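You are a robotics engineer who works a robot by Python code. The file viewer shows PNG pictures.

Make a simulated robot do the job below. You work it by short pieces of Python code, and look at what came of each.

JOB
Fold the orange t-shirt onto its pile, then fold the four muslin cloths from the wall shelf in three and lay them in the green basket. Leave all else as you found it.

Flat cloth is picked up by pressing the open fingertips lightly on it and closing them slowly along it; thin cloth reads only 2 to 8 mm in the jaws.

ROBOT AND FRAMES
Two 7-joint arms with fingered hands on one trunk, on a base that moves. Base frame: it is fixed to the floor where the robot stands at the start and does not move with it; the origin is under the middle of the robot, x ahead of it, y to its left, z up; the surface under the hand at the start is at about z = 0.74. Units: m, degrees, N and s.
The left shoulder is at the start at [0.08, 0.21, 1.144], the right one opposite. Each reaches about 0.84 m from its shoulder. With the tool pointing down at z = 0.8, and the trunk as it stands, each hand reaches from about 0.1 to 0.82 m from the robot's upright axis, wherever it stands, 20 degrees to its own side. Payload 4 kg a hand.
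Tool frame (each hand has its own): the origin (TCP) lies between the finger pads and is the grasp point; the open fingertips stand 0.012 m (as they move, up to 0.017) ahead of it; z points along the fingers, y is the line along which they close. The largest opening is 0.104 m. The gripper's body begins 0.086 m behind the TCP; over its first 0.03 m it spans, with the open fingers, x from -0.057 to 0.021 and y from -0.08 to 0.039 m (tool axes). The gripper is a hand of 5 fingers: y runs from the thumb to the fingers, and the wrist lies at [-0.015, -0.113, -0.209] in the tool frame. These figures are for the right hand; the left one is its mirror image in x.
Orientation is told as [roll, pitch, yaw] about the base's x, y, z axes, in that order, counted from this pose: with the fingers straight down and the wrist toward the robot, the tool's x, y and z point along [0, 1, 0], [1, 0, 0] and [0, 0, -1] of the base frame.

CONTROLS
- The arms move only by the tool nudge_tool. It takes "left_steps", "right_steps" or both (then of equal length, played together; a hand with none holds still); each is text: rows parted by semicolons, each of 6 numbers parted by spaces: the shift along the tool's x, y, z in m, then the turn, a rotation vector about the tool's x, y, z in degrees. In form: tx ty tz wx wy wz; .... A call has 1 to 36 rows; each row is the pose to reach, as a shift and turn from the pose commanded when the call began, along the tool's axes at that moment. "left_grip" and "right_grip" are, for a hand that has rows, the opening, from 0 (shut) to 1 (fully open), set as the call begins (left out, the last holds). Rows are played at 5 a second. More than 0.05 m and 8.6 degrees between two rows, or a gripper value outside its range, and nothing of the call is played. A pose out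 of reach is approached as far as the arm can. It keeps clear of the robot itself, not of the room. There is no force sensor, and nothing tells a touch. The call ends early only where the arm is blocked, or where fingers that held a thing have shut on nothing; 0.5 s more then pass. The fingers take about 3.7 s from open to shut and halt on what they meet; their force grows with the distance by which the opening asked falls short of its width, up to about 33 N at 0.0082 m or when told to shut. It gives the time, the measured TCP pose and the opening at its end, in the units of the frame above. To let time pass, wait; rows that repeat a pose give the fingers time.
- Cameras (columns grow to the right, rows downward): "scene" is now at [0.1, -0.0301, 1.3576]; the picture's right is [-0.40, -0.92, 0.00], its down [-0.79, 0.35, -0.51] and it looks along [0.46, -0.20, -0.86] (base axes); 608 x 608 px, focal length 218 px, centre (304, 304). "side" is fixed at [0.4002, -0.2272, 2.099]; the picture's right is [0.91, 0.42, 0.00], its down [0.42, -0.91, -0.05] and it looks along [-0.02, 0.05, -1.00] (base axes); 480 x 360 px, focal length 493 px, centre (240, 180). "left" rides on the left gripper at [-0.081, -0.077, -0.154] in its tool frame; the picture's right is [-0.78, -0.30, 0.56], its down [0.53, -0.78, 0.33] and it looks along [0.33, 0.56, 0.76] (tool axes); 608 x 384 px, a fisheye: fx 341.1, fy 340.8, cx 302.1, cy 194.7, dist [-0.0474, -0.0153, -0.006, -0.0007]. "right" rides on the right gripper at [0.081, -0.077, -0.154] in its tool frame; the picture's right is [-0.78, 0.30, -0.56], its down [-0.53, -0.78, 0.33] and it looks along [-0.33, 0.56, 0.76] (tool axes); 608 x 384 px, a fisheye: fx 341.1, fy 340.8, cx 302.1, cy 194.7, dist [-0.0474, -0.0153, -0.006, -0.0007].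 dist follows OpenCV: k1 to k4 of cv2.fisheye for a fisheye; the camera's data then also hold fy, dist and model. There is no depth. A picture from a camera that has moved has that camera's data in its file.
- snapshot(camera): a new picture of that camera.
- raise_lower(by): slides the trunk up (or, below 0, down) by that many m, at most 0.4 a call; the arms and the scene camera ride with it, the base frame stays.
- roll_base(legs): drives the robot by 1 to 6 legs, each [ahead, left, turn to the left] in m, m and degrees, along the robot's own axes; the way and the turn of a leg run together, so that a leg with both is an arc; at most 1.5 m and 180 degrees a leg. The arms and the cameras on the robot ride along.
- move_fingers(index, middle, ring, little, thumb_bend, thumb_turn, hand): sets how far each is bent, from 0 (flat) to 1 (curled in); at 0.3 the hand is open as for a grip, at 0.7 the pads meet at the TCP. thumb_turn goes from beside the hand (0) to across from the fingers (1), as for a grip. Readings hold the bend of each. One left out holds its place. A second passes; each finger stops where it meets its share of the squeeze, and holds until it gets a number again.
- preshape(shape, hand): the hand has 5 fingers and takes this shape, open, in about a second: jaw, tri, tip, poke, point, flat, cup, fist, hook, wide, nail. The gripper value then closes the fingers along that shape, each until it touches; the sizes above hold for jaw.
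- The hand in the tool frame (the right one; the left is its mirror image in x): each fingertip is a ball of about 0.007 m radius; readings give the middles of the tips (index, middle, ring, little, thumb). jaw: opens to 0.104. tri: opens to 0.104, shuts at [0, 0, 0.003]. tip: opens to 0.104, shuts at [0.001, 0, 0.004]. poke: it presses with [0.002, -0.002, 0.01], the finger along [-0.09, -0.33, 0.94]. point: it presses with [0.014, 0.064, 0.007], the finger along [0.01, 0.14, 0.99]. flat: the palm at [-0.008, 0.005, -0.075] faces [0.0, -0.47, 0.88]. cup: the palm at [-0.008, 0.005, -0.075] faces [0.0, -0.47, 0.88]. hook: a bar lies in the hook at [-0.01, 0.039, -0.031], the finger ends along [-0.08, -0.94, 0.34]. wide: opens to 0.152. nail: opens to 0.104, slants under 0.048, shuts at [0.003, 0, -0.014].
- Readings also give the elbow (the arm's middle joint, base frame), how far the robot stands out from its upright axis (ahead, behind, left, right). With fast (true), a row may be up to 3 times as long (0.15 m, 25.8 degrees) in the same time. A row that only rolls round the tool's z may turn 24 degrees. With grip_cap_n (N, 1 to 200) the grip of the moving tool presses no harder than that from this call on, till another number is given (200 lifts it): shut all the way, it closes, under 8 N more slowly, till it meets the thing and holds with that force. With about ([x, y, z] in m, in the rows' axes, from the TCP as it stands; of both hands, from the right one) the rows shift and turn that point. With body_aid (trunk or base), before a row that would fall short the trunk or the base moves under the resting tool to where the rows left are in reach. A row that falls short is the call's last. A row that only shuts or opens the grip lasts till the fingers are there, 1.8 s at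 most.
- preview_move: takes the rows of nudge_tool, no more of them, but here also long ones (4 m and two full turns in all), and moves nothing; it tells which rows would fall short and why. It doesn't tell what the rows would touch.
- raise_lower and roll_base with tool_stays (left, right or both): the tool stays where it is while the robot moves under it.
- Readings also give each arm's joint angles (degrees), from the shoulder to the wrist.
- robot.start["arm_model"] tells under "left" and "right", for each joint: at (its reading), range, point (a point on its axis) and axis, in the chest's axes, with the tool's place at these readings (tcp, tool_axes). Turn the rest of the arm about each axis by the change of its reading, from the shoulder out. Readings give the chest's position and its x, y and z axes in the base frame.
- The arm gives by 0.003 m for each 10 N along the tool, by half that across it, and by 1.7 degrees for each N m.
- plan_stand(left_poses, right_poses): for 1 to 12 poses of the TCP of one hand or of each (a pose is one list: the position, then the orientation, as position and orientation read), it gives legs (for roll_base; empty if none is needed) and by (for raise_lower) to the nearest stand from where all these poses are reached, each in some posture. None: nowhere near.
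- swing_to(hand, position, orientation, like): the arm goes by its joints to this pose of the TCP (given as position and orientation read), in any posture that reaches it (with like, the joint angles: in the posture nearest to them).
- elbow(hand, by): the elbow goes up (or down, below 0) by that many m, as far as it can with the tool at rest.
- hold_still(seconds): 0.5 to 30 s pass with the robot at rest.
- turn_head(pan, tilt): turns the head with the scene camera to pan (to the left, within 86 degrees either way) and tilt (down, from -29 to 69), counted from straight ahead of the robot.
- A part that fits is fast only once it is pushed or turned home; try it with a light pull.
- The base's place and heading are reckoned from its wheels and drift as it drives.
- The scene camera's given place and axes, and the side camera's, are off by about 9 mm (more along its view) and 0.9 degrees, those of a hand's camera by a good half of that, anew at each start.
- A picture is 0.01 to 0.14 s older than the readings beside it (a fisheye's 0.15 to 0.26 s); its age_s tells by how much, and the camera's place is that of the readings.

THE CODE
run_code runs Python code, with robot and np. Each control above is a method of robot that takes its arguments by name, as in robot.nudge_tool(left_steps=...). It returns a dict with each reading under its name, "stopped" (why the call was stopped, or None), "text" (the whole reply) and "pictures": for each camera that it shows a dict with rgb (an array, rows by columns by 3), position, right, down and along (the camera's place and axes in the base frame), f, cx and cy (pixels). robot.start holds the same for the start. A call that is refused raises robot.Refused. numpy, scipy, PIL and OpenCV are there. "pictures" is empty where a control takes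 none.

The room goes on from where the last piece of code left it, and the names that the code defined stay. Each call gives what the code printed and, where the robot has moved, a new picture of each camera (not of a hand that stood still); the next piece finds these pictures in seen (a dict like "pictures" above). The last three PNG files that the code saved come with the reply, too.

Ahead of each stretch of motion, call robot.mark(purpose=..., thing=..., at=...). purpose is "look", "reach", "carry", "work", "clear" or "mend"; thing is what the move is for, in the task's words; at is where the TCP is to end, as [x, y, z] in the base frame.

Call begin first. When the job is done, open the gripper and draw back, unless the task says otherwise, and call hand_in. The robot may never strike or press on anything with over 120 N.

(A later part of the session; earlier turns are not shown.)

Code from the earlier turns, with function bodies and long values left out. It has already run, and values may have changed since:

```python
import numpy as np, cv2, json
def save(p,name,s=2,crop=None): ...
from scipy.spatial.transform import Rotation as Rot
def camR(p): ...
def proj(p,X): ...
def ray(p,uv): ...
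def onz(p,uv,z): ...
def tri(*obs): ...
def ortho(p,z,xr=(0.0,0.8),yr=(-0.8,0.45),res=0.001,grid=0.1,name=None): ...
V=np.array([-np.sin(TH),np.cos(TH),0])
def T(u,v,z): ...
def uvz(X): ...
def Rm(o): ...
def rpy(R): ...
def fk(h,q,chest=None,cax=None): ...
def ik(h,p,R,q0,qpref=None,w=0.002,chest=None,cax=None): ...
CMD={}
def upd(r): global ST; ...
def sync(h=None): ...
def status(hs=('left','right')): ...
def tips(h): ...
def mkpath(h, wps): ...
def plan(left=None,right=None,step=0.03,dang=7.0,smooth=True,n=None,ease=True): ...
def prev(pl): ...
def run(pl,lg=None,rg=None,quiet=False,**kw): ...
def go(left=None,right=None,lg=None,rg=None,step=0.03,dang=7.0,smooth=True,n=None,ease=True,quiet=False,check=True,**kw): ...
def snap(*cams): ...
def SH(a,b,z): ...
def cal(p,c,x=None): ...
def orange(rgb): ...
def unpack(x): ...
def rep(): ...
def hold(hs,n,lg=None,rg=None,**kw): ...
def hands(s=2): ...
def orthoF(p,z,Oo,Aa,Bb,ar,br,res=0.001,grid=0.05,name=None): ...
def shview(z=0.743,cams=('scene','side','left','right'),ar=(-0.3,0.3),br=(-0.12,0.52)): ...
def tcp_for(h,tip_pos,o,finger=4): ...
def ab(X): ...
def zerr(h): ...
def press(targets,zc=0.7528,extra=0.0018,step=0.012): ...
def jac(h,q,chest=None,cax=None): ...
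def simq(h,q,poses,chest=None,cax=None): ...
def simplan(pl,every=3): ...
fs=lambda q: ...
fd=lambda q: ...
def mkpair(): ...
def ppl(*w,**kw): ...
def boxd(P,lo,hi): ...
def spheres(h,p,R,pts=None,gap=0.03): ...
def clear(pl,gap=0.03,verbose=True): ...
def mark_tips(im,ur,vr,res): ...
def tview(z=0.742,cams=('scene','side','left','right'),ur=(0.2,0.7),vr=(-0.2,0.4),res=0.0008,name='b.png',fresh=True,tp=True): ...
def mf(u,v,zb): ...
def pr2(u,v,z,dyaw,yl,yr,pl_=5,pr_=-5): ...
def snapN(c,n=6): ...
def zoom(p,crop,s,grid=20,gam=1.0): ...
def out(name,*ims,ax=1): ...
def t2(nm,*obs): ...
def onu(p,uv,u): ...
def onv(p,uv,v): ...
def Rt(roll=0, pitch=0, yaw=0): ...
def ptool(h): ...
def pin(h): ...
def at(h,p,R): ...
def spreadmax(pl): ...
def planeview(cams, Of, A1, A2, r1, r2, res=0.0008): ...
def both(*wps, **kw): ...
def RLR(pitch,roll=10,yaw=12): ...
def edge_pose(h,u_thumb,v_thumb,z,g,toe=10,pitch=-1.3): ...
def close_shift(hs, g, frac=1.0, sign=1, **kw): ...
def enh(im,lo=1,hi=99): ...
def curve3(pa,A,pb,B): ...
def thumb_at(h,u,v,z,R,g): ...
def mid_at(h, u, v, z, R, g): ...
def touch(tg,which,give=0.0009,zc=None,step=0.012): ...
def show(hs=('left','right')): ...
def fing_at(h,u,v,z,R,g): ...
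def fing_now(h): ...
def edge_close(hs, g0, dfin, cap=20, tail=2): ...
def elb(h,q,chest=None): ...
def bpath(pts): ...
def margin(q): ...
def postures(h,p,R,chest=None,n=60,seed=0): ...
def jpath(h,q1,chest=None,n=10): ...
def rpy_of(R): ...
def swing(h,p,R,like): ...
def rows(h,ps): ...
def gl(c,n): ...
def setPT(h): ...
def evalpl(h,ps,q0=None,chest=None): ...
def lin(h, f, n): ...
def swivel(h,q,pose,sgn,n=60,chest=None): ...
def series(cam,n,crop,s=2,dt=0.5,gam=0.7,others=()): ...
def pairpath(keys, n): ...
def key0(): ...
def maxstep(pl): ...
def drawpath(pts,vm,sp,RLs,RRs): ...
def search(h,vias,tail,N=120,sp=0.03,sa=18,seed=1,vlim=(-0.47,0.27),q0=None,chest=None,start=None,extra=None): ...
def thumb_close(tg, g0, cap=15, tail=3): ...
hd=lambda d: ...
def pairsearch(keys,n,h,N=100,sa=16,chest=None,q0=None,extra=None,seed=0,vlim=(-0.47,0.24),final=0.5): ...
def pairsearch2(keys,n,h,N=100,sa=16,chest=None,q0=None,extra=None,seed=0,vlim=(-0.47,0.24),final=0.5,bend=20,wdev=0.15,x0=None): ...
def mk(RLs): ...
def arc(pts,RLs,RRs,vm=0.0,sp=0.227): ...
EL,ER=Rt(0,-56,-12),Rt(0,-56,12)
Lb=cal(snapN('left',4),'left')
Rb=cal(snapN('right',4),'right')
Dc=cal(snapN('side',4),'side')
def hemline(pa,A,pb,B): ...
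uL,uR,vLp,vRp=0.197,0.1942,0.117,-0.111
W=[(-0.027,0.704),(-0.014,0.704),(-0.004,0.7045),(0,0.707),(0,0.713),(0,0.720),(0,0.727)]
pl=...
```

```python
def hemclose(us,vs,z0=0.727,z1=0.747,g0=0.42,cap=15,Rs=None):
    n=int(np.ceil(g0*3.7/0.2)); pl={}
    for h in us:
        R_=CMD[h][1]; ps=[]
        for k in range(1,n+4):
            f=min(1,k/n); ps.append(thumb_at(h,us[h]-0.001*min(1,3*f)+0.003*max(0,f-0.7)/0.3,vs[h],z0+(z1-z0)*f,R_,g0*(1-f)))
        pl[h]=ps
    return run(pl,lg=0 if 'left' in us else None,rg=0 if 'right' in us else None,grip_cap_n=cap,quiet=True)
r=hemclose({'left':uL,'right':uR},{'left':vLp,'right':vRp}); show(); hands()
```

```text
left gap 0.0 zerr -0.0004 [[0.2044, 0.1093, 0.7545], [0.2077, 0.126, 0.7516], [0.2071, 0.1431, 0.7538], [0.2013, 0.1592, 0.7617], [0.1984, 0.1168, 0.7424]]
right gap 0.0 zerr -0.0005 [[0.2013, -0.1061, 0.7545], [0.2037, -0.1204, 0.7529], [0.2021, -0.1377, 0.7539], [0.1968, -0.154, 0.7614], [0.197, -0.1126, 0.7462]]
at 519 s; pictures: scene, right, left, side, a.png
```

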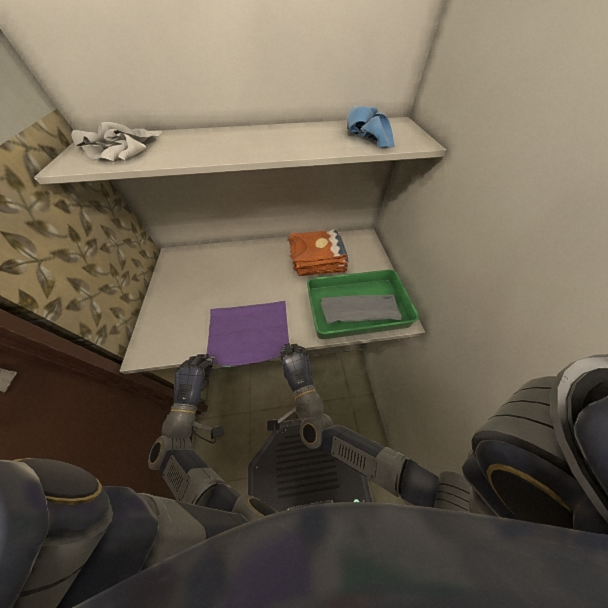

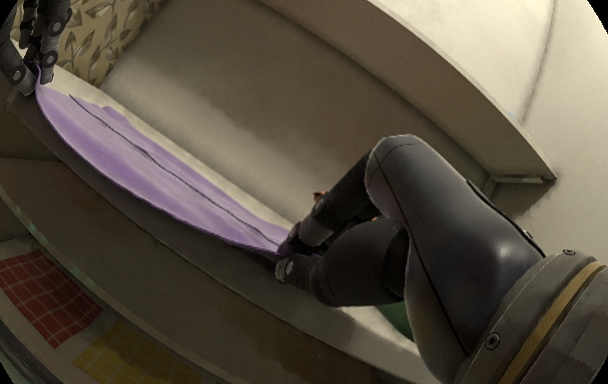

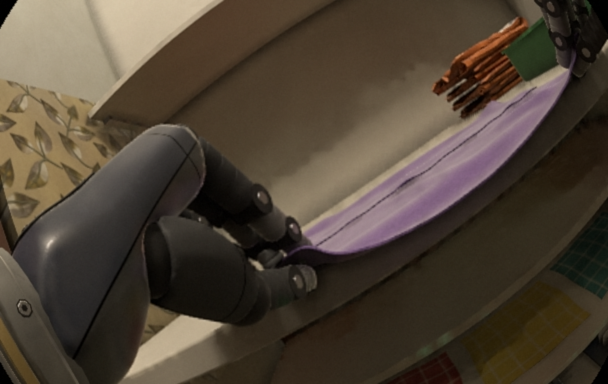

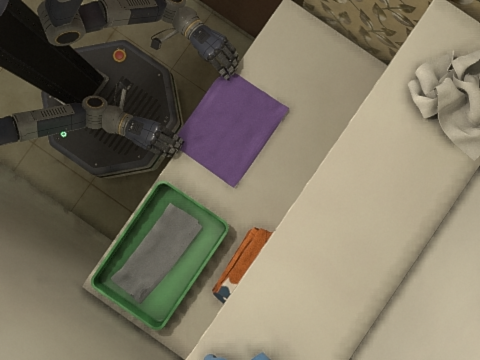

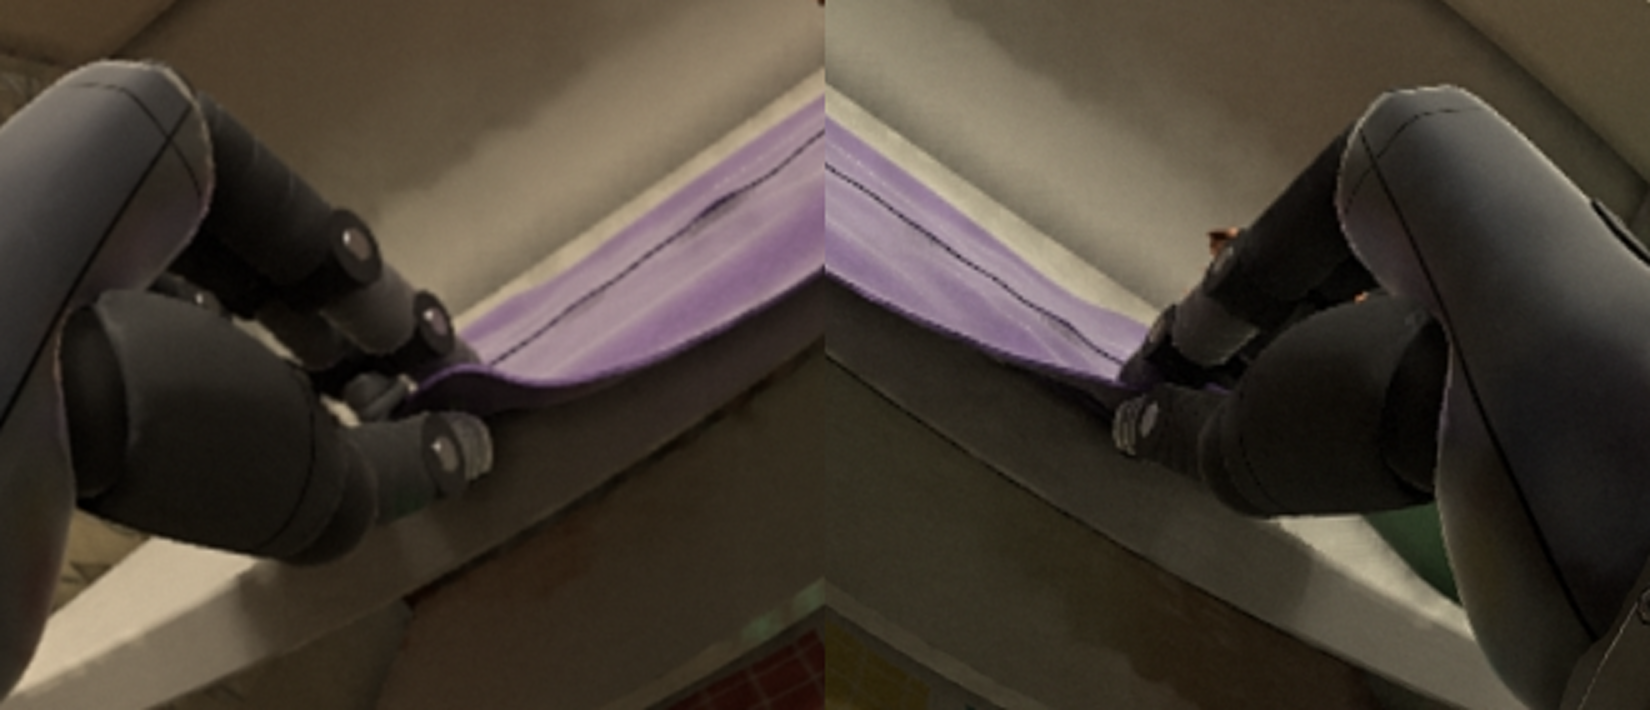

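```python
setPT('left'); setPT('right')
a_,b_=uvz(pin('left')),uvz(pin('right')); print(a_,b_)
vm=(a_[1]+b_[1])/2; sp=a_[1]-b_[1]+0.001
def foldkeys(uend,pe=8,d=0.117):
    pts=[(0.197,0.756,-56),(0.15,0.756,-53),(0.20-d,0.757,-46),(0.20-d+0.012,0.79,-38),(0.20-d+0.045,0.817,-28),(0.172,0.828,-16),(0.215,0.816,-5),(uend-0.014,0.795,pe-5),(uend,0.777,pe)]
    ks=[key0()]; L=0; pr=uvz(ks[0][1])[[0,2]]
    for u,z,pt in pts:
        L+=max(0.015,np.linalg.norm(np.array([u,z])-pr)); pr=np.array([u,z])
        f=(pt+56)/(pe+56)
        ks.append((L,T(u,vm,z),V,sp,Rt(-8*f,pt,-12+4*f),Rt(8*f,pt,12-4*f)))
    return ks
ks=foldkeys(0.252)
pl=pairpath(ks,30); print(maxstep(pl)); prev(pl); c=clear(pl)
for h in ('left','right'):
    qs,es,m=evalpl(h,pl[h])
    for k in range(2,30,3): print(h,np.round(qs[k]),es[k])
```

```text
[0.202 0.117 0.748] [ 0.2   -0.113  0.75 ]
[(np.float64(0.018), np.float64(3.7)), (np.float64(0.018), np.float64(3.7))]
preview 30 rows: every row is in reach
left end q [ 39.   9. -23.  99.  21. -82. -18.] joint margin 23 (j4,row 19)
right end q [  17.   26.  -66.   91.  189.   76. -133.] joint margin -25 (j5,row 29)
{'self': (0.044, 'elbow', 'wrist', 13)}
left [  60.  -24.   -1.   83.  102.  -74. -124.] [-0.18  -0.044  0.928]
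left [  59.  -28.    5.   86.  100.  -79. -122.] [-0.188 -0.058  0.937]
left [  58.  -32.   13.   89.   98.  -85. -121.] [-0.197 -0.072  0.948]
left [  57.  -35.   17.   95.   94.  -85. -117.] [-0.205 -0.083  0.958]
left [  56.  -38.   12.  112.   83.  -76. -100.] [-0.218 -0.091  0.969]
left [ 52. -33.   3. 122.  62. -70. -77.] [-0.218 -0.065  0.952]
left [ 48. -20.  -9. 123.  39. -73. -51.] [-0.192 -0.011  0.918]
left [ 45.  -7. -17. 116.  27. -78. -33.] [-0.151  0.043  0.897]
left [ 41.   3. -21. 107.  22. -81. -23.] [-0.115  0.081  0.893]
left [ 39.   9. -23.  99.  21. -82. -18.] [-0.091  0.101  0.894]
right [-24. -17. -27.  76.  50.  51. -49.] [-0.203 -0.393  0.912]
right [-24. -22. -30.  80.  52.  52. -52.] [-0.223 -0.403  0.921]
right [-24. -27. -34.  83.  54.  55. -55.] [-0.247 -0.414  0.935]
right [-22. -33. -36.  89.  57.  51. -61.] [-0.269 -0.418  0.949]
right [ -9. -39. -39. 106.  74.  33. -86.] [-0.309 -0.384  0.971]
right [  13.  -40.  -47.  114.  120.   27. -140.] [-0.312 -0.31   0.972]
right [  21.  -20.  -59.  115.  145.   54. -153.] [-0.223 -0.317  0.916]
right [  30.    7.  -77.  108.  165.   73. -139.] [-0.091 -0.377  0.895]
right [  21.   21.  -70.   99.  181.   76. -133.] [-0.023 -0.398  0.911]
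right [  17.   26.  -66.   91.  189.   76. -133.] [ 0.004 -0.398  0.921]
at 519 s; pictures: scene, side
```

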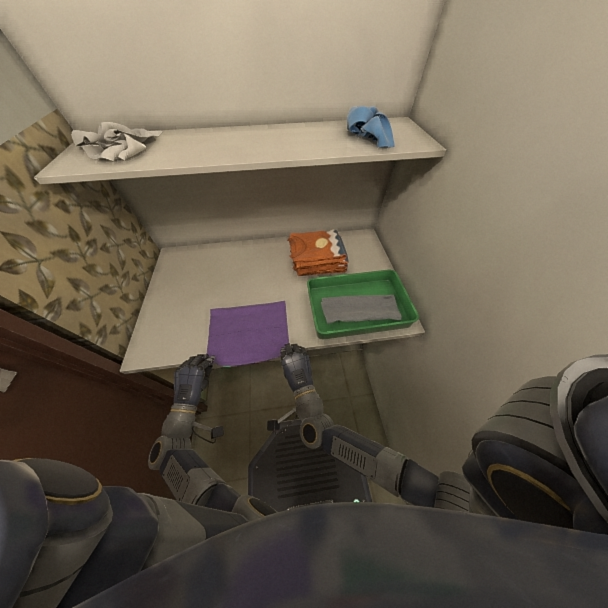

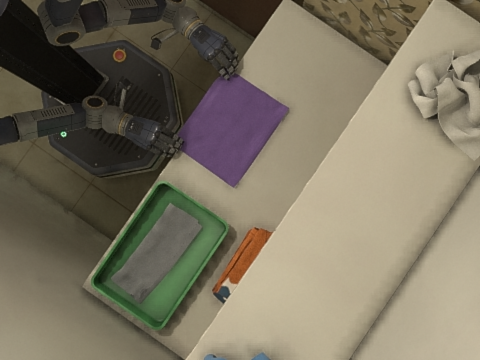

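```python
def foldkeys(uend,pe=8,d=0.117):
    pts=[(0.197,0.756,-56),(0.15,0.756,-54),(0.20-d,0.757,-48),(0.20-d+0.012,0.79,-40),(0.20-d+0.045,0.817,-29),(0.172,0.828,-16),(0.215,0.816,-5),(uend-0.014,0.795,pe-5),(uend,0.777,pe)]
    ks=[key0()]; L=0; pr=uvz(ks[0][1])[[0,2]]
    for u,z,pt in pts:
        L+=max(0.015,np.linalg.norm(np.array([u,z])-pr)); pr=np.array([u,z])
        f=(pt+56)/(pe+56)
        ks.append((L,T(u,vm,z),V,sp,Rt(-8*f,pt,-12+4*f),Rt(0,pt,12-9*f)))
    return ks
pl=pairpath(foldkeys(0.25),30); prev(pl)
qs,es,m=evalpl('right',pl['right']); print(m,np.round(qs[-1]),es[:,1].min())
robot.mark(purpose='work',thing='purple muslin cloth',at=list(map(float,pl['right'][-1][0])))
r=run(pl)
tview(0.748,cams=('scene','side'),ur=(0.12,0.4),vr=(-0.25,0.25)); hands()
```

```text
preview 30 rows: every row is in reach
-1.997438804549546 [  92.  -38. -103.   89.  140.   68. -174.] -0.416071531899363
t 526.0 stopped None chest z 1.1926
left pos [0.273 0.072 0.781] err mm [ 0.7 -0.4 -0.6] rpy [-8.0, 7.6, -17.6] gap 0.0 elbow uvz [-0.097  0.107  0.894] q [51.0, 8.8, -36.0, 99.9, 21.9, -81.4, -17.0]
right pos [ 0.231 -0.151  0.78 ] err mm [-0.   0.9 -0.8] rpy [0.1, 7.9, -6.4] gap 0.0 elbow uvz [-0.12  -0.181  0.94 ] q [92.5, -33.7, -107.2, 89.4, 143.3, 70.0, -171.0]
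at 527 s; pictures: scene, right, left, side, b.png, a.png
```

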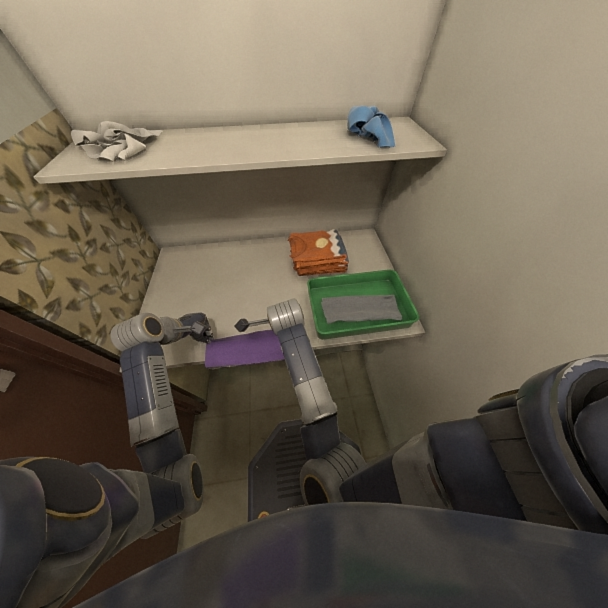

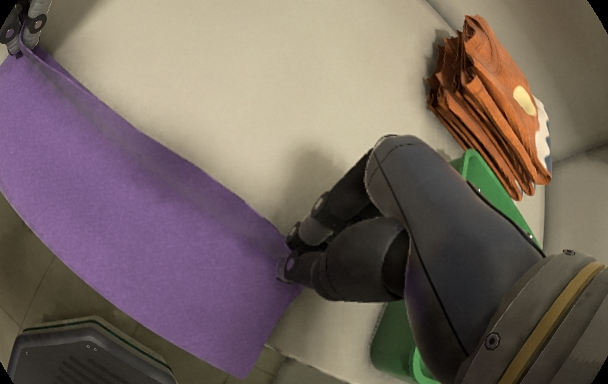

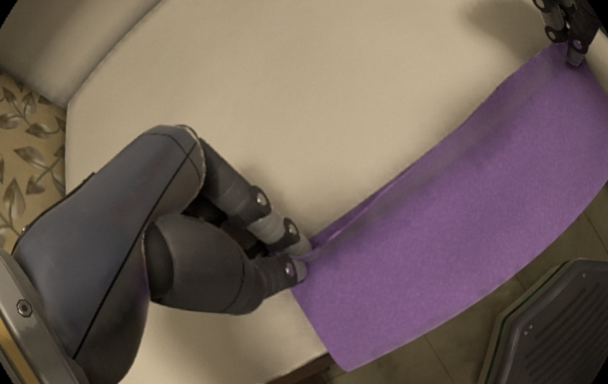

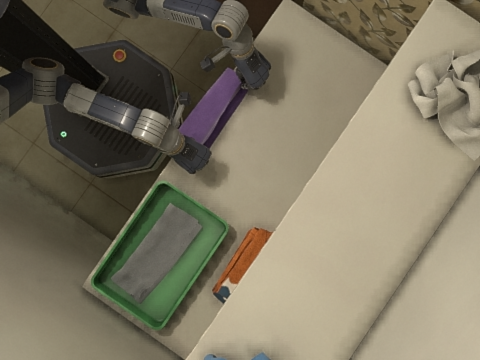

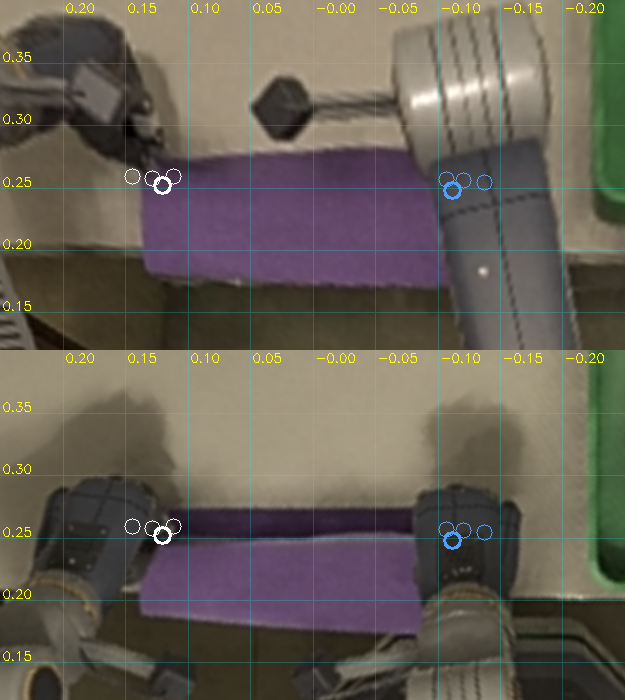

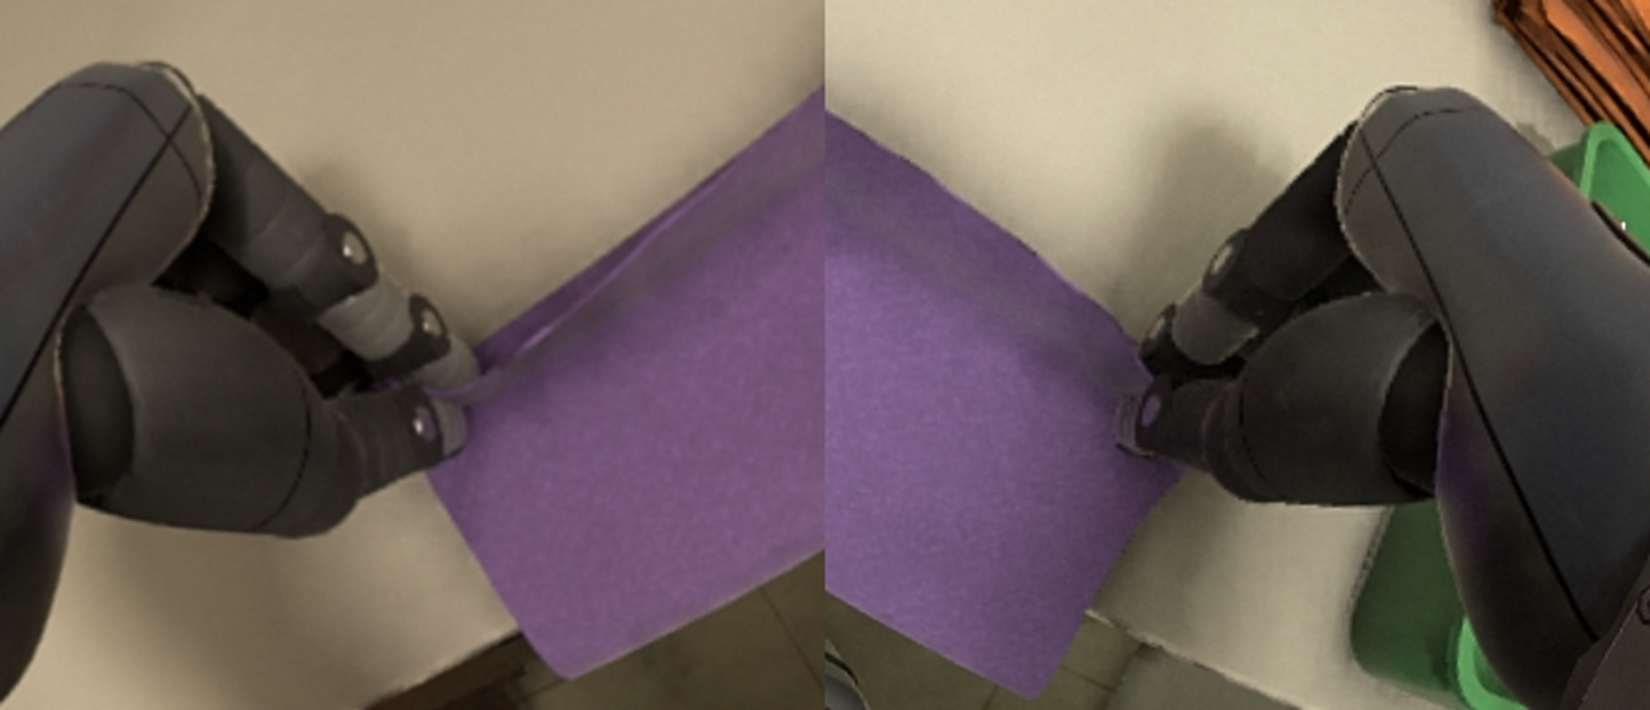

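```python
def release2(vLn,vRn,EL,ER,zt=0.698,ut=0.15):
    pl={}; sv=dict(CMD); first={}
    for h in ('left','right'):
        p,R=CMD[h]; s=uvz(p+R@np.array([0,-0.0075,0.004])); b=p-thumb_at(h,*s,R,0)[0]
        first[h]=[(thumb_at(h,s[0]+du,s[1],s[2]+dz,R,min(0.42,0.054*k))[0]+b,R) for k,(du,dz) in enumerate([(0,0),(0,0),(0.001,0),(0.004,0),(0.009,0),(0.014,0.003),(0.015,0.011)],1)]
        CMD[h]=first[h][-1]
    from scipy.spatial.transform import Slerp
    W={}
    for h,v_,E in (('left',vLn,EL),('right',vRn,ER)):
        sl=Slerp([0,1],Rot.from_matrix([sv[h][1],E]))
        W[h]=[thumb_at(h,0.238,v_,0.812,sl(0.2).as_matrix(),0.42),thumb_at(h,0.175,v_,0.80,sl(0.6).as_matrix(),0.42),thumb_at(h,ut-0.012,v_,0.75,sl(0.9).as_matrix(),0.42),thumb_at(h,ut,v_,zt,E,0.42)]
    pl=plan(left=W['left'],right=W['right'],step=0.022,dang=7)
    CMD.update(sv)
    return {h:first[h]+pl[h] for h in pl}
EL,ER=Rt(0,-58,-12),Rt(0,-58,12)
pl=release2(0.093,-0.087,EL,ER); print(len(pl['left']),maxstep(pl)); prev(pl); c=clear(pl)
for h in ('left','right'):
    qs,es,m=evalpl(h,pl[h]); print(h,round(m),np.round(qs[-1]),es[-1],es[:,1].min(),es[:,1].max())
```

```text
20 [(np.float64(0.024), np.float64(6.9)), (np.float64(0.024), np.float64(6.9))]
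preview 20 rows: every row is in reach
left end q [  59.  -25.    1.   72.  107.  -80. -135.] joint margin 30 (j2,row 15)
right end q [  45.   11. -139.   61.   87.   82.  -52.] joint margin -3 (j7,row 6)
{'self': (0.001, 'cam', 'cam', 9)}
left 30 [  59.  -25.    1.   72.  107.  -80. -135.] [-0.183 -0.047  0.93 ] -0.08161177632427188 0.13867487689808478
right -3 [  45.   11. -139.   61.   87.   82.  -52.] [-0.069 -0.402  0.901] -0.43703084249911706 -0.15819438358209273
at 528 s; pictures: scene, side
```

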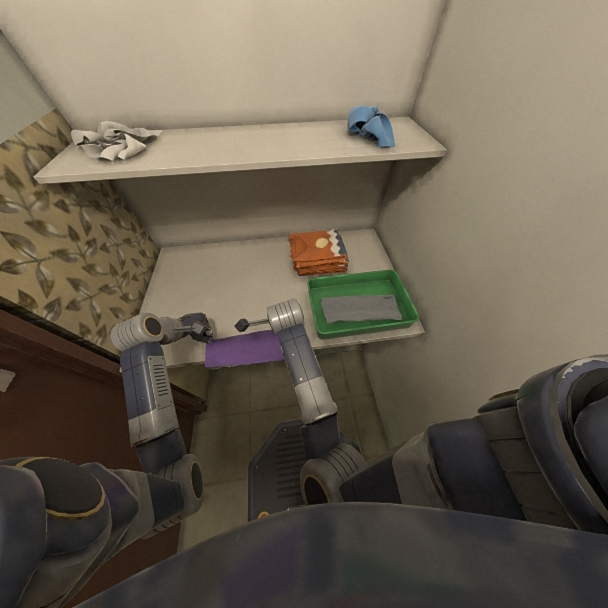

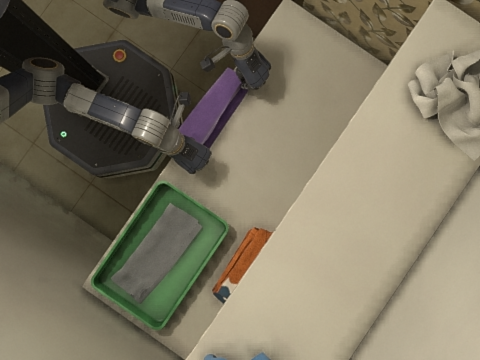

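```python
def release2(vLn,vRn,EL,ER,zt=0.698,ut=0.15):
    pl={}; sv=dict(CMD); first={}; v0={}
    for h in ('left','right'):
        p,R=CMD[h]; s=uvz(p+R@np.array([0,-0.0075,0.004])); b=p-thumb_at(h,*s,R,0)[0]; v0[h]=s[1]
        first[h]=[(thumb_at(h,s[0]+du,s[1],s[2]+dz,R,min(0.42,0.054*k))[0]+b,R) for k,(du,dz) in enumerate([(0,0),(0,0),(0.001,0),(0.004,0),(0.009,0),(0.014,0.003),(0.015,0.011)],1)]
        CMD[h]=first[h][-1]
    from scipy.spatial.transform import Slerp
    W={}
    for h,v_,E in (('left',vLn,EL),('right',vRn,ER)):
        sl=Slerp([0,1],Rot.from_matrix([sv[h][1],E])); f=lambda x: v0[h]+(v_-v0[h])*x
        W[h]=[thumb_at(h,0.238,f(0.1),0.812,sl(0.2).as_matrix(),0.42),thumb_at(h,0.175,f(0.45),0.80,sl(0.6).as_matrix(),0.42),thumb_at(h,ut-0.012,f(0.85),0.75,sl(0.9).as_matrix(),0.42),thumb_at(h,ut,v_,zt,E,0.42)]
    pl=plan(left=W['left'],right=W['right'],step=0.022,dang=7)
    CMD.update(sv)
    return {h:first[h]+pl[h] for h in pl}
pl=release2(0.0955,-0.0895,EL,ER); print(len(pl['left']),maxstep(pl)); prev(pl); c=clear(pl)
if c>0.01:
    robot.mark(purpose='reach',thing='purple muslin cloth',at=list(map(float,T(0.2,-0.09,0.75))))
    r=run(pl,lg=0.42,rg=0.42)
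    tview(0.748,cams=('scene','side'),ur=(0.12,0.4),vr=(-0.25,0.25)); hands()
```

```text
20 [(np.float64(0.024), np.float64(6.8)), (np.float64(0.024), np.float64(6.9))]
preview 20 rows: every row is in reach
left end q [  65.  -25.   -1.   72.  103.  -83. -134.] joint margin 31 (j2,row 15)
right end q [ -9. -14. -46.  62.  46.  62. -43.] joint margin -3 (j7,row 6)
{'self': (0.038, 'cam', 'cam', 19)}
t 533.1 stopped None chest z 1.1926
left pos [0.177 0.064 0.724] err mm [ 0.7 -0.2 -0.9] rpy [0.2, -58.3, -22.0] gap 0.0439 elbow uvz [-0.161 -0.055  0.928] q [68.5, -24.5, -1.7, 71.3, 101.1, -85.1, -134.4]
right pos [ 0.145 -0.113  0.724] err mm [-0.4  0.2 -0.4] rpy [0.1, -58.0, 2.4] gap 0.043 elbow uvz [-0.048 -0.402  0.904] q [33.4, 13.6, -133.9, 61.8, 93.1, 86.2, -52.2]
at 533 s; pictures: scene, right, left, side, b.png, a.png
```

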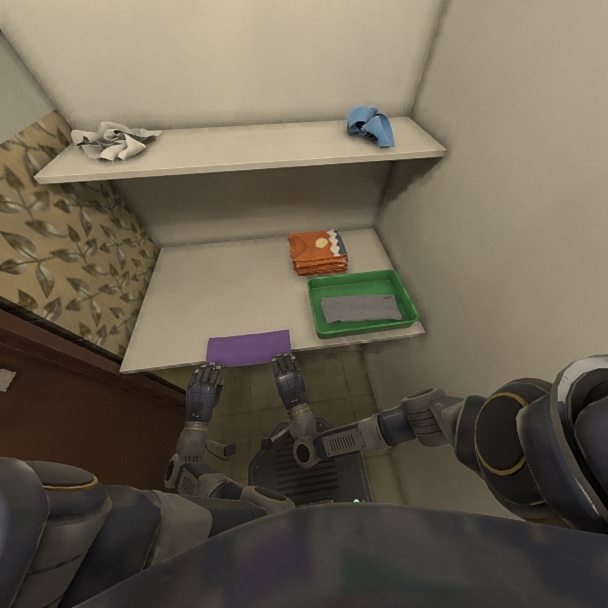

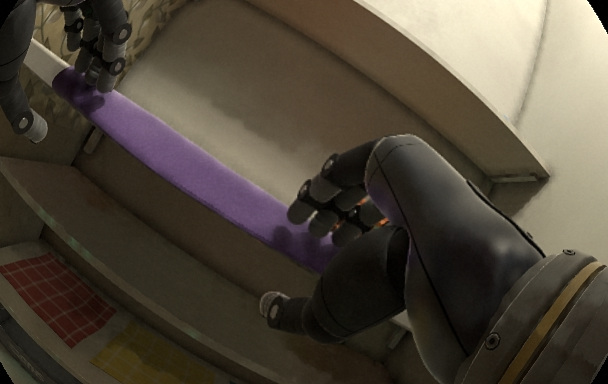

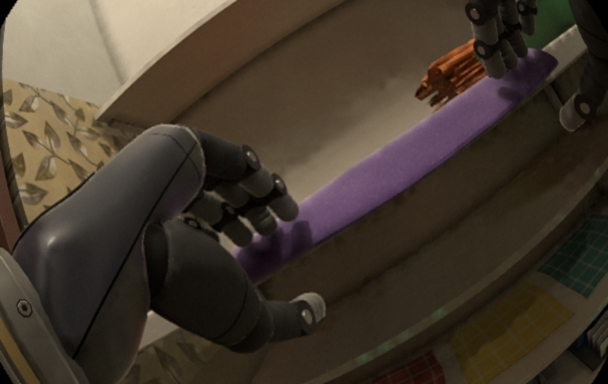

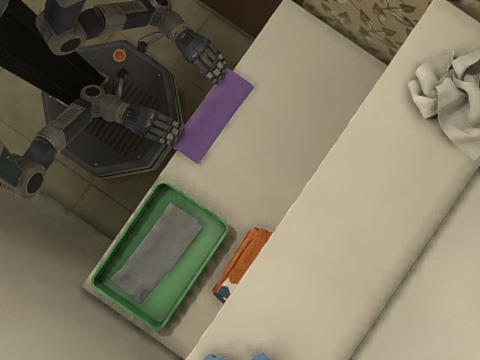

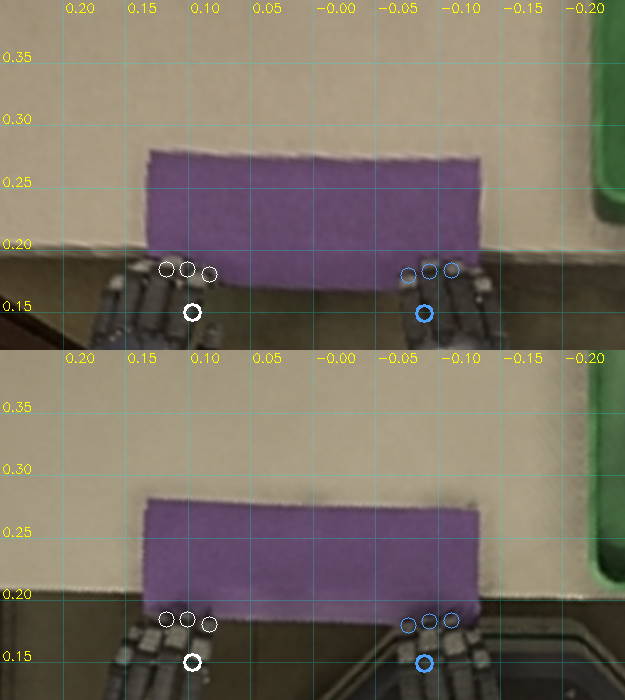

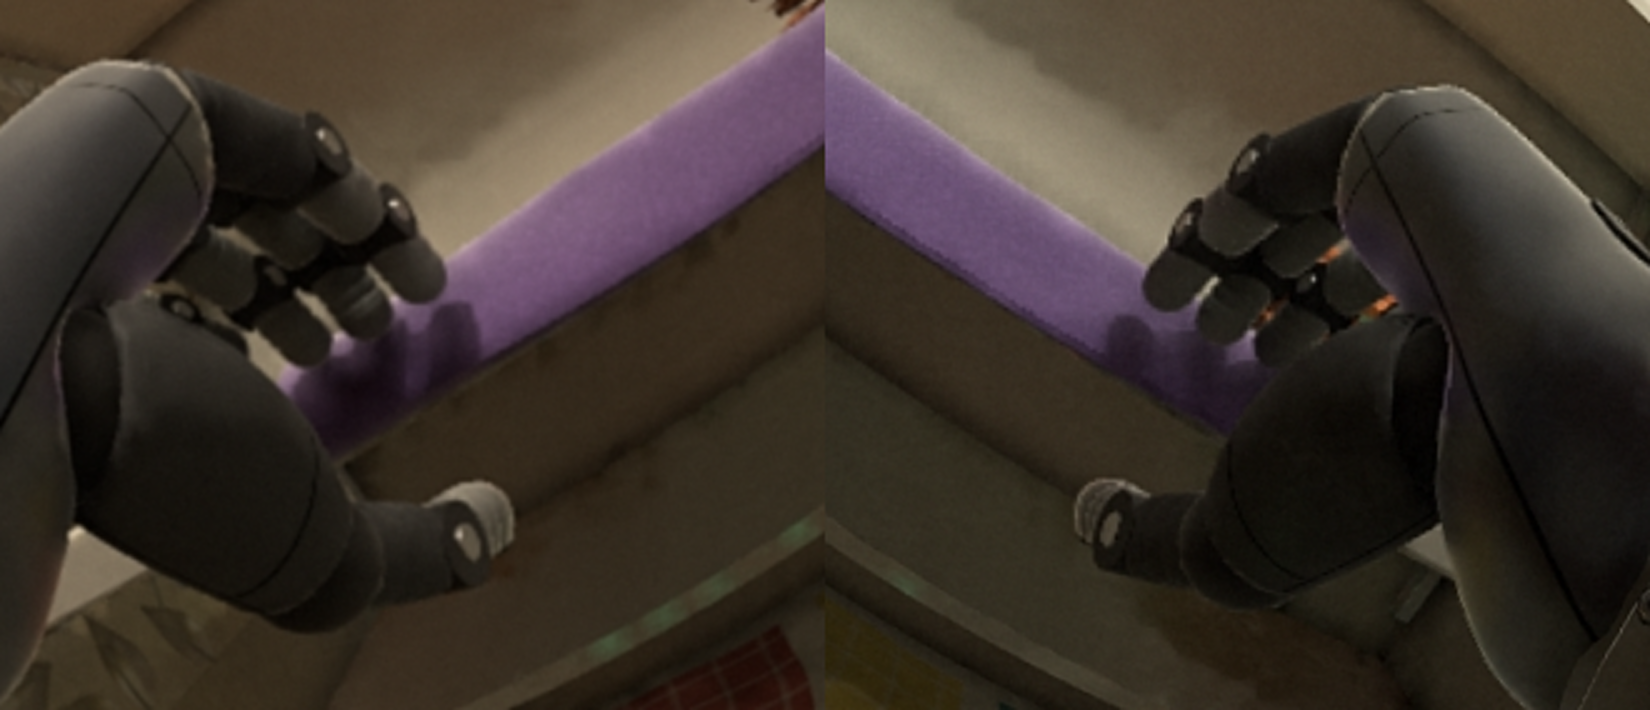

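```python
uL,uR,vLp,vRp=0.196,0.1938,0.0955,-0.0895
g1=0.46
W=[(-0.035,0.703),(-0.022,0.706),(-0.010,0.707),(-0.002,0.709),(0,0.714),(0,0.721),(0,0.728)]
pl={'left':[thumb_at('left',uL+du,vLp,z,EL,g1) for du,z in W],'right':[thumb_at('right',uR+du,vRp,z,ER,g1) for du,z in W]}
r=run(pl,lg=g1,rg=g1,quiet=True)
r=hemclose({'left':uL,'right':uR},{'left':vLp,'right':vRp},z0=0.728,z1=0.748,g0=g1,cap=20); show(); hands()
```

```text
left gap 0.0 zerr 0.0000 [[0.2033, 0.0847, 0.7546], [0.2074, 0.1051, 0.7539], [0.2062, 0.123, 0.7554], [0.2019, 0.1397, 0.7645], [0.1977, 0.0943, 0.7431]]
right gap 0.0 zerr 0.0000 [[0.2018, -0.0807, 0.7574], [0.2042, -0.0982, 0.757], [0.2031, -0.1159, 0.7553], [0.1965, -0.1328, 0.7637], [0.1965, -0.0893, 0.7474]]
at 538 s; pictures: scene, right, left, side, a.png
```

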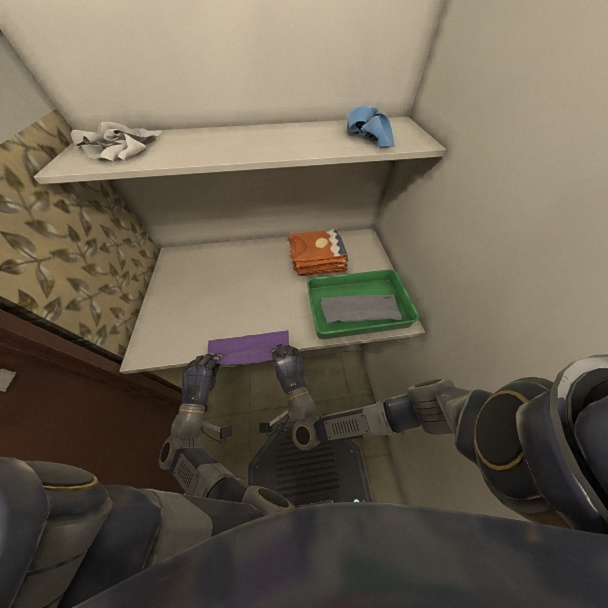

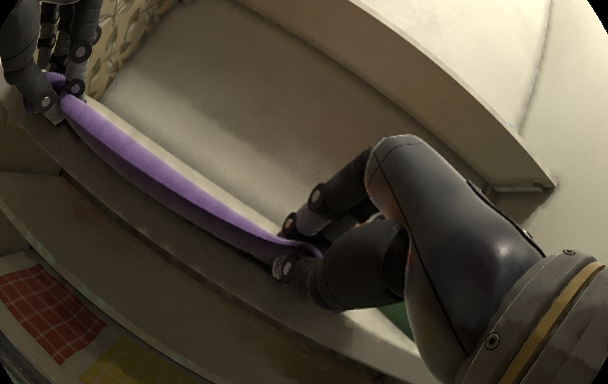

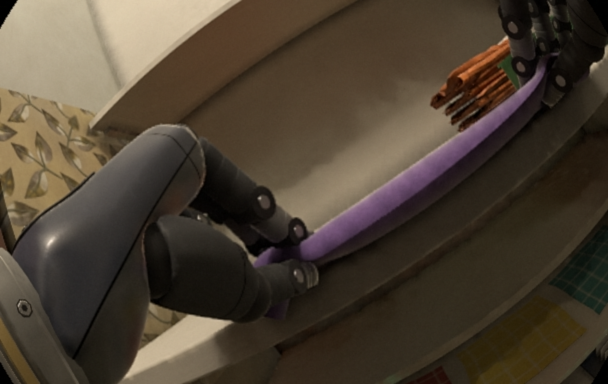

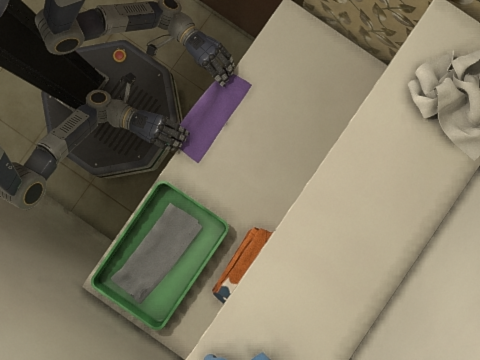

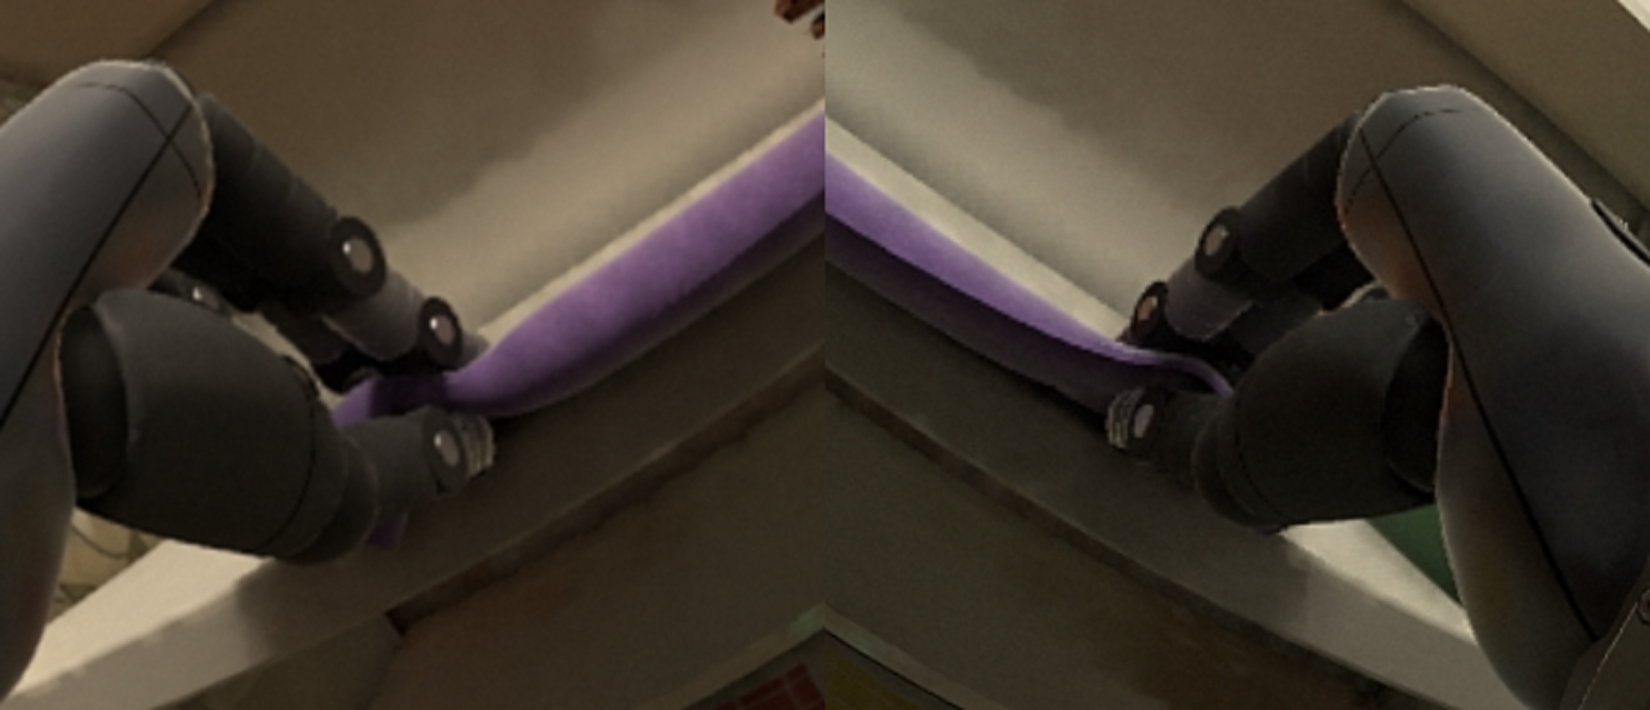

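```python
robot.mark(purpose='carry',thing='purple muslin cloth',at=list(map(float,T(0.32,-0.48,0.775))))
r=robot.raise_lower(by=0.105); upd(r); sync(); status()
setPT('left'); setPT('right')
k0=key0(); spc=k0[3]+0.001; print(uvz(k0[1]),spc)
RLb,RRb=Rt(-6,-22,-22),Rt(-3,-22,1)
vB=-0.393
ks=[k0,(0.3,T(0.27,-0.085,0.895),V,spc,Rt(-2,-48,-15),Rt(-1,-48,9)),(0.65,T(0.35,-0.27,0.908),V,spc,Rt(-4,-34,-19),Rt(-2,-34,4)),(0.88,T(0.392,vB+0.012,0.895),V,spc,RLb,RRb),(1,T(0.402,vB,0.85),V,spc,RLb,RRb)]
pl2=drawpath([(0.40,0.83),(0.365,0.80),(0.32,0.776)],vB,spc,Rt(-6,-17,-22),Rt(-3,-17,1))
pl=pairpath(ks,24); prev(pl); clear(pl)
for h in ('left','right'):
    qs,es,m=evalpl(h,pl[h]+pl2[h]); print(h,round(m),np.round(qs[-1]),es[-1],es[:,1].min(),es[:,1].max())
hands()
```

```text
t 540.4 stopped None chest z 1.2978
left pos [0.214 0.06  0.86 ] err mm [0. 0. 0.] rpy [0.1, -58.3, -22.0] gap 0.0 elbow uvz [-0.163 -0.056  1.034] q [69.0, -24.9, -8.8, 78.5, 101.8, -77.4, -129.0]
right pos [ 0.179 -0.12   0.86 ] err mm [0. 0. 0.] rpy [0.2, -58.0, 2.4] gap 0.0 elbow uvz [-0.031 -0.418  1.017] q [35.7, 18.4, -132.2, 69.7, 94.7, 81.7, -56.7]
[0.201 0.003 0.856] 0.18340522168034276
preview 24 rows: every row is in reach
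left end q [115. -57. -81.  45.   4. -14. -76.] joint margin -8 (j1,row 23)
right end q [  61.   69. -128.   72.  148.   22.  -59.] joint margin 6 (j5,row 19)
{'Rwall': (-0.076, 'right', 'elbow', 18), 'self': (0.034, 'cam', 'cam', 22)}
left -13 [105. -49. -79.  47.  11. -10. -73.] [-0.07  -0.148  1.103] -0.1853091929810923 -0.05790344616139357
right 6 [  71.   59. -133.   72.  137.   22.  -60.] [-0.039 -0.598  1.156] -0.6101109303142823 -0.4242735066984324
at 541 s; pictures: scene, right, left, side, a.png
```

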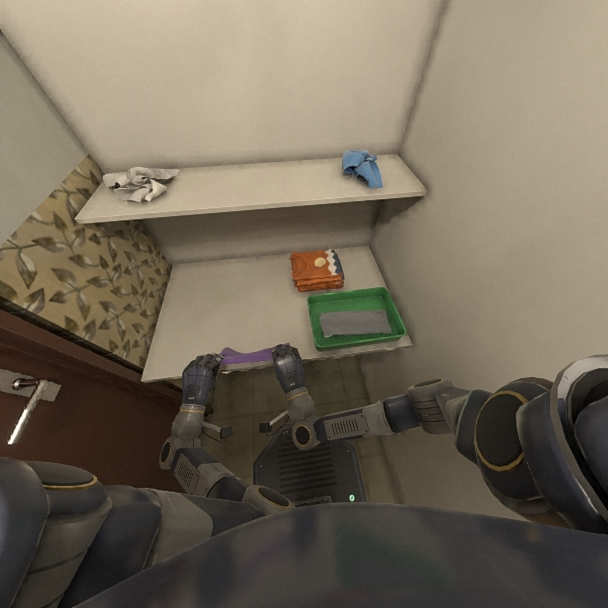

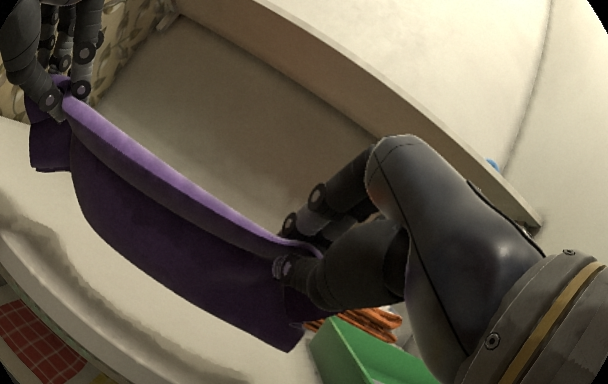

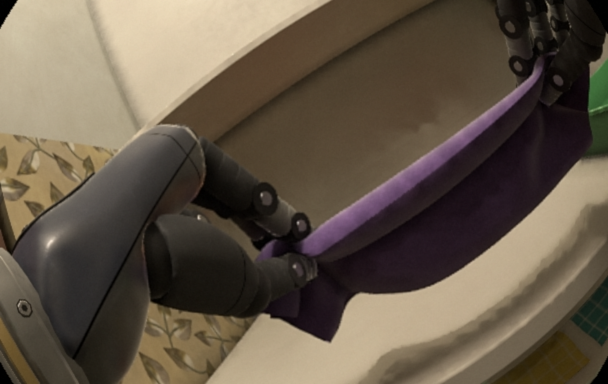

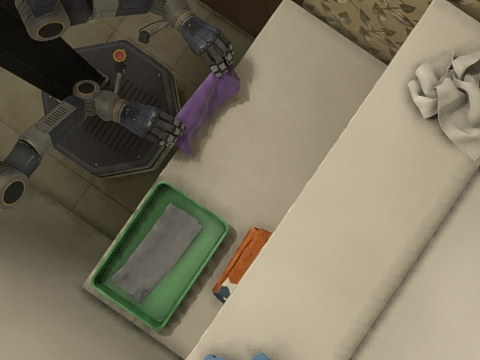

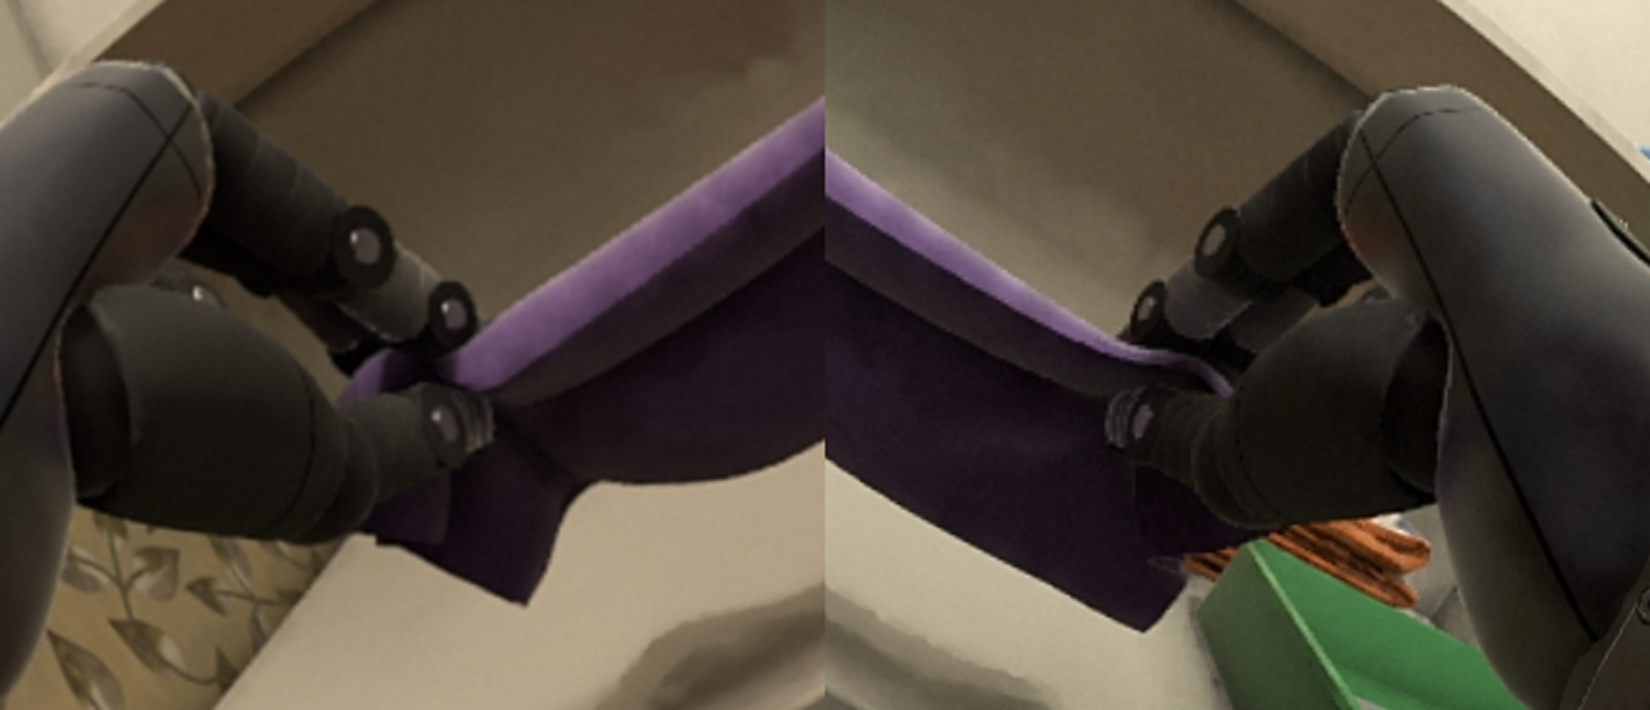

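```python
qs,es,m=evalpl('right',pl['right'])
for k in range(0,24,3): print(np.round(qs[k]),es[k])
for sd in (0,1):
    kR=pairsearch2(ks,24,'right',N=110,extra=[(pl2['right'],None)],bend=12,final=0.2,seed=sd,sa=14)
```

```text
[  37.   20. -133.   72.   97.   81.  -58.] [-0.027 -0.424  1.021]
[  42.   26. -135.   80.  104.   78.  -62.] [-0.011 -0.451  1.036]
[  48.   35. -137.   89.  112.   74.  -65.] [ 0.002 -0.488  1.06 ]
[  55.   45. -137.   94.  120.   67.  -65.] [ 0.006 -0.532  1.095]
[  61.   57. -135.   97.  130.   56.  -62.] [ 0.001 -0.577  1.147]
[  63.   68. -131.   94.  144.   43.  -62.] [ 0.002 -0.604  1.2  ]
[  62.   77. -131.   85.  156.   30.  -62.] [ 0.015 -0.61   1.243]
[  60.   75. -130.   78.  155.   25.  -61.] [ 0.019 -0.605  1.231]
right 0.1 margin 9 minbend 26 [[-31.0, -7.0, -29.0], [-25.0, -19.0, 14.0], [-13.0, -3.0, 3.0], [-7.0, -2.0, 4.0]] [ -10.   17.   46.   72. -142.   38.  109.] [ -14.    6.   49.   72. -138.   37.  116.] ev -0.413 -0.267
right -14.6 margin 17 minbend 11 [[45.0, -25.0, -27.0], [-9.0, 14.0, 1.0], [-26.0, 23.0, -18.0], [2.0, -6.0, 0.0]] [ 36.  14. -13.  70.  52. -30. -56.] [ 41.   4. -13.  72.  43. -33. -57.] ev -0.413 -0.314
at 541 s; pictures: none, as the robot has not moved
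```

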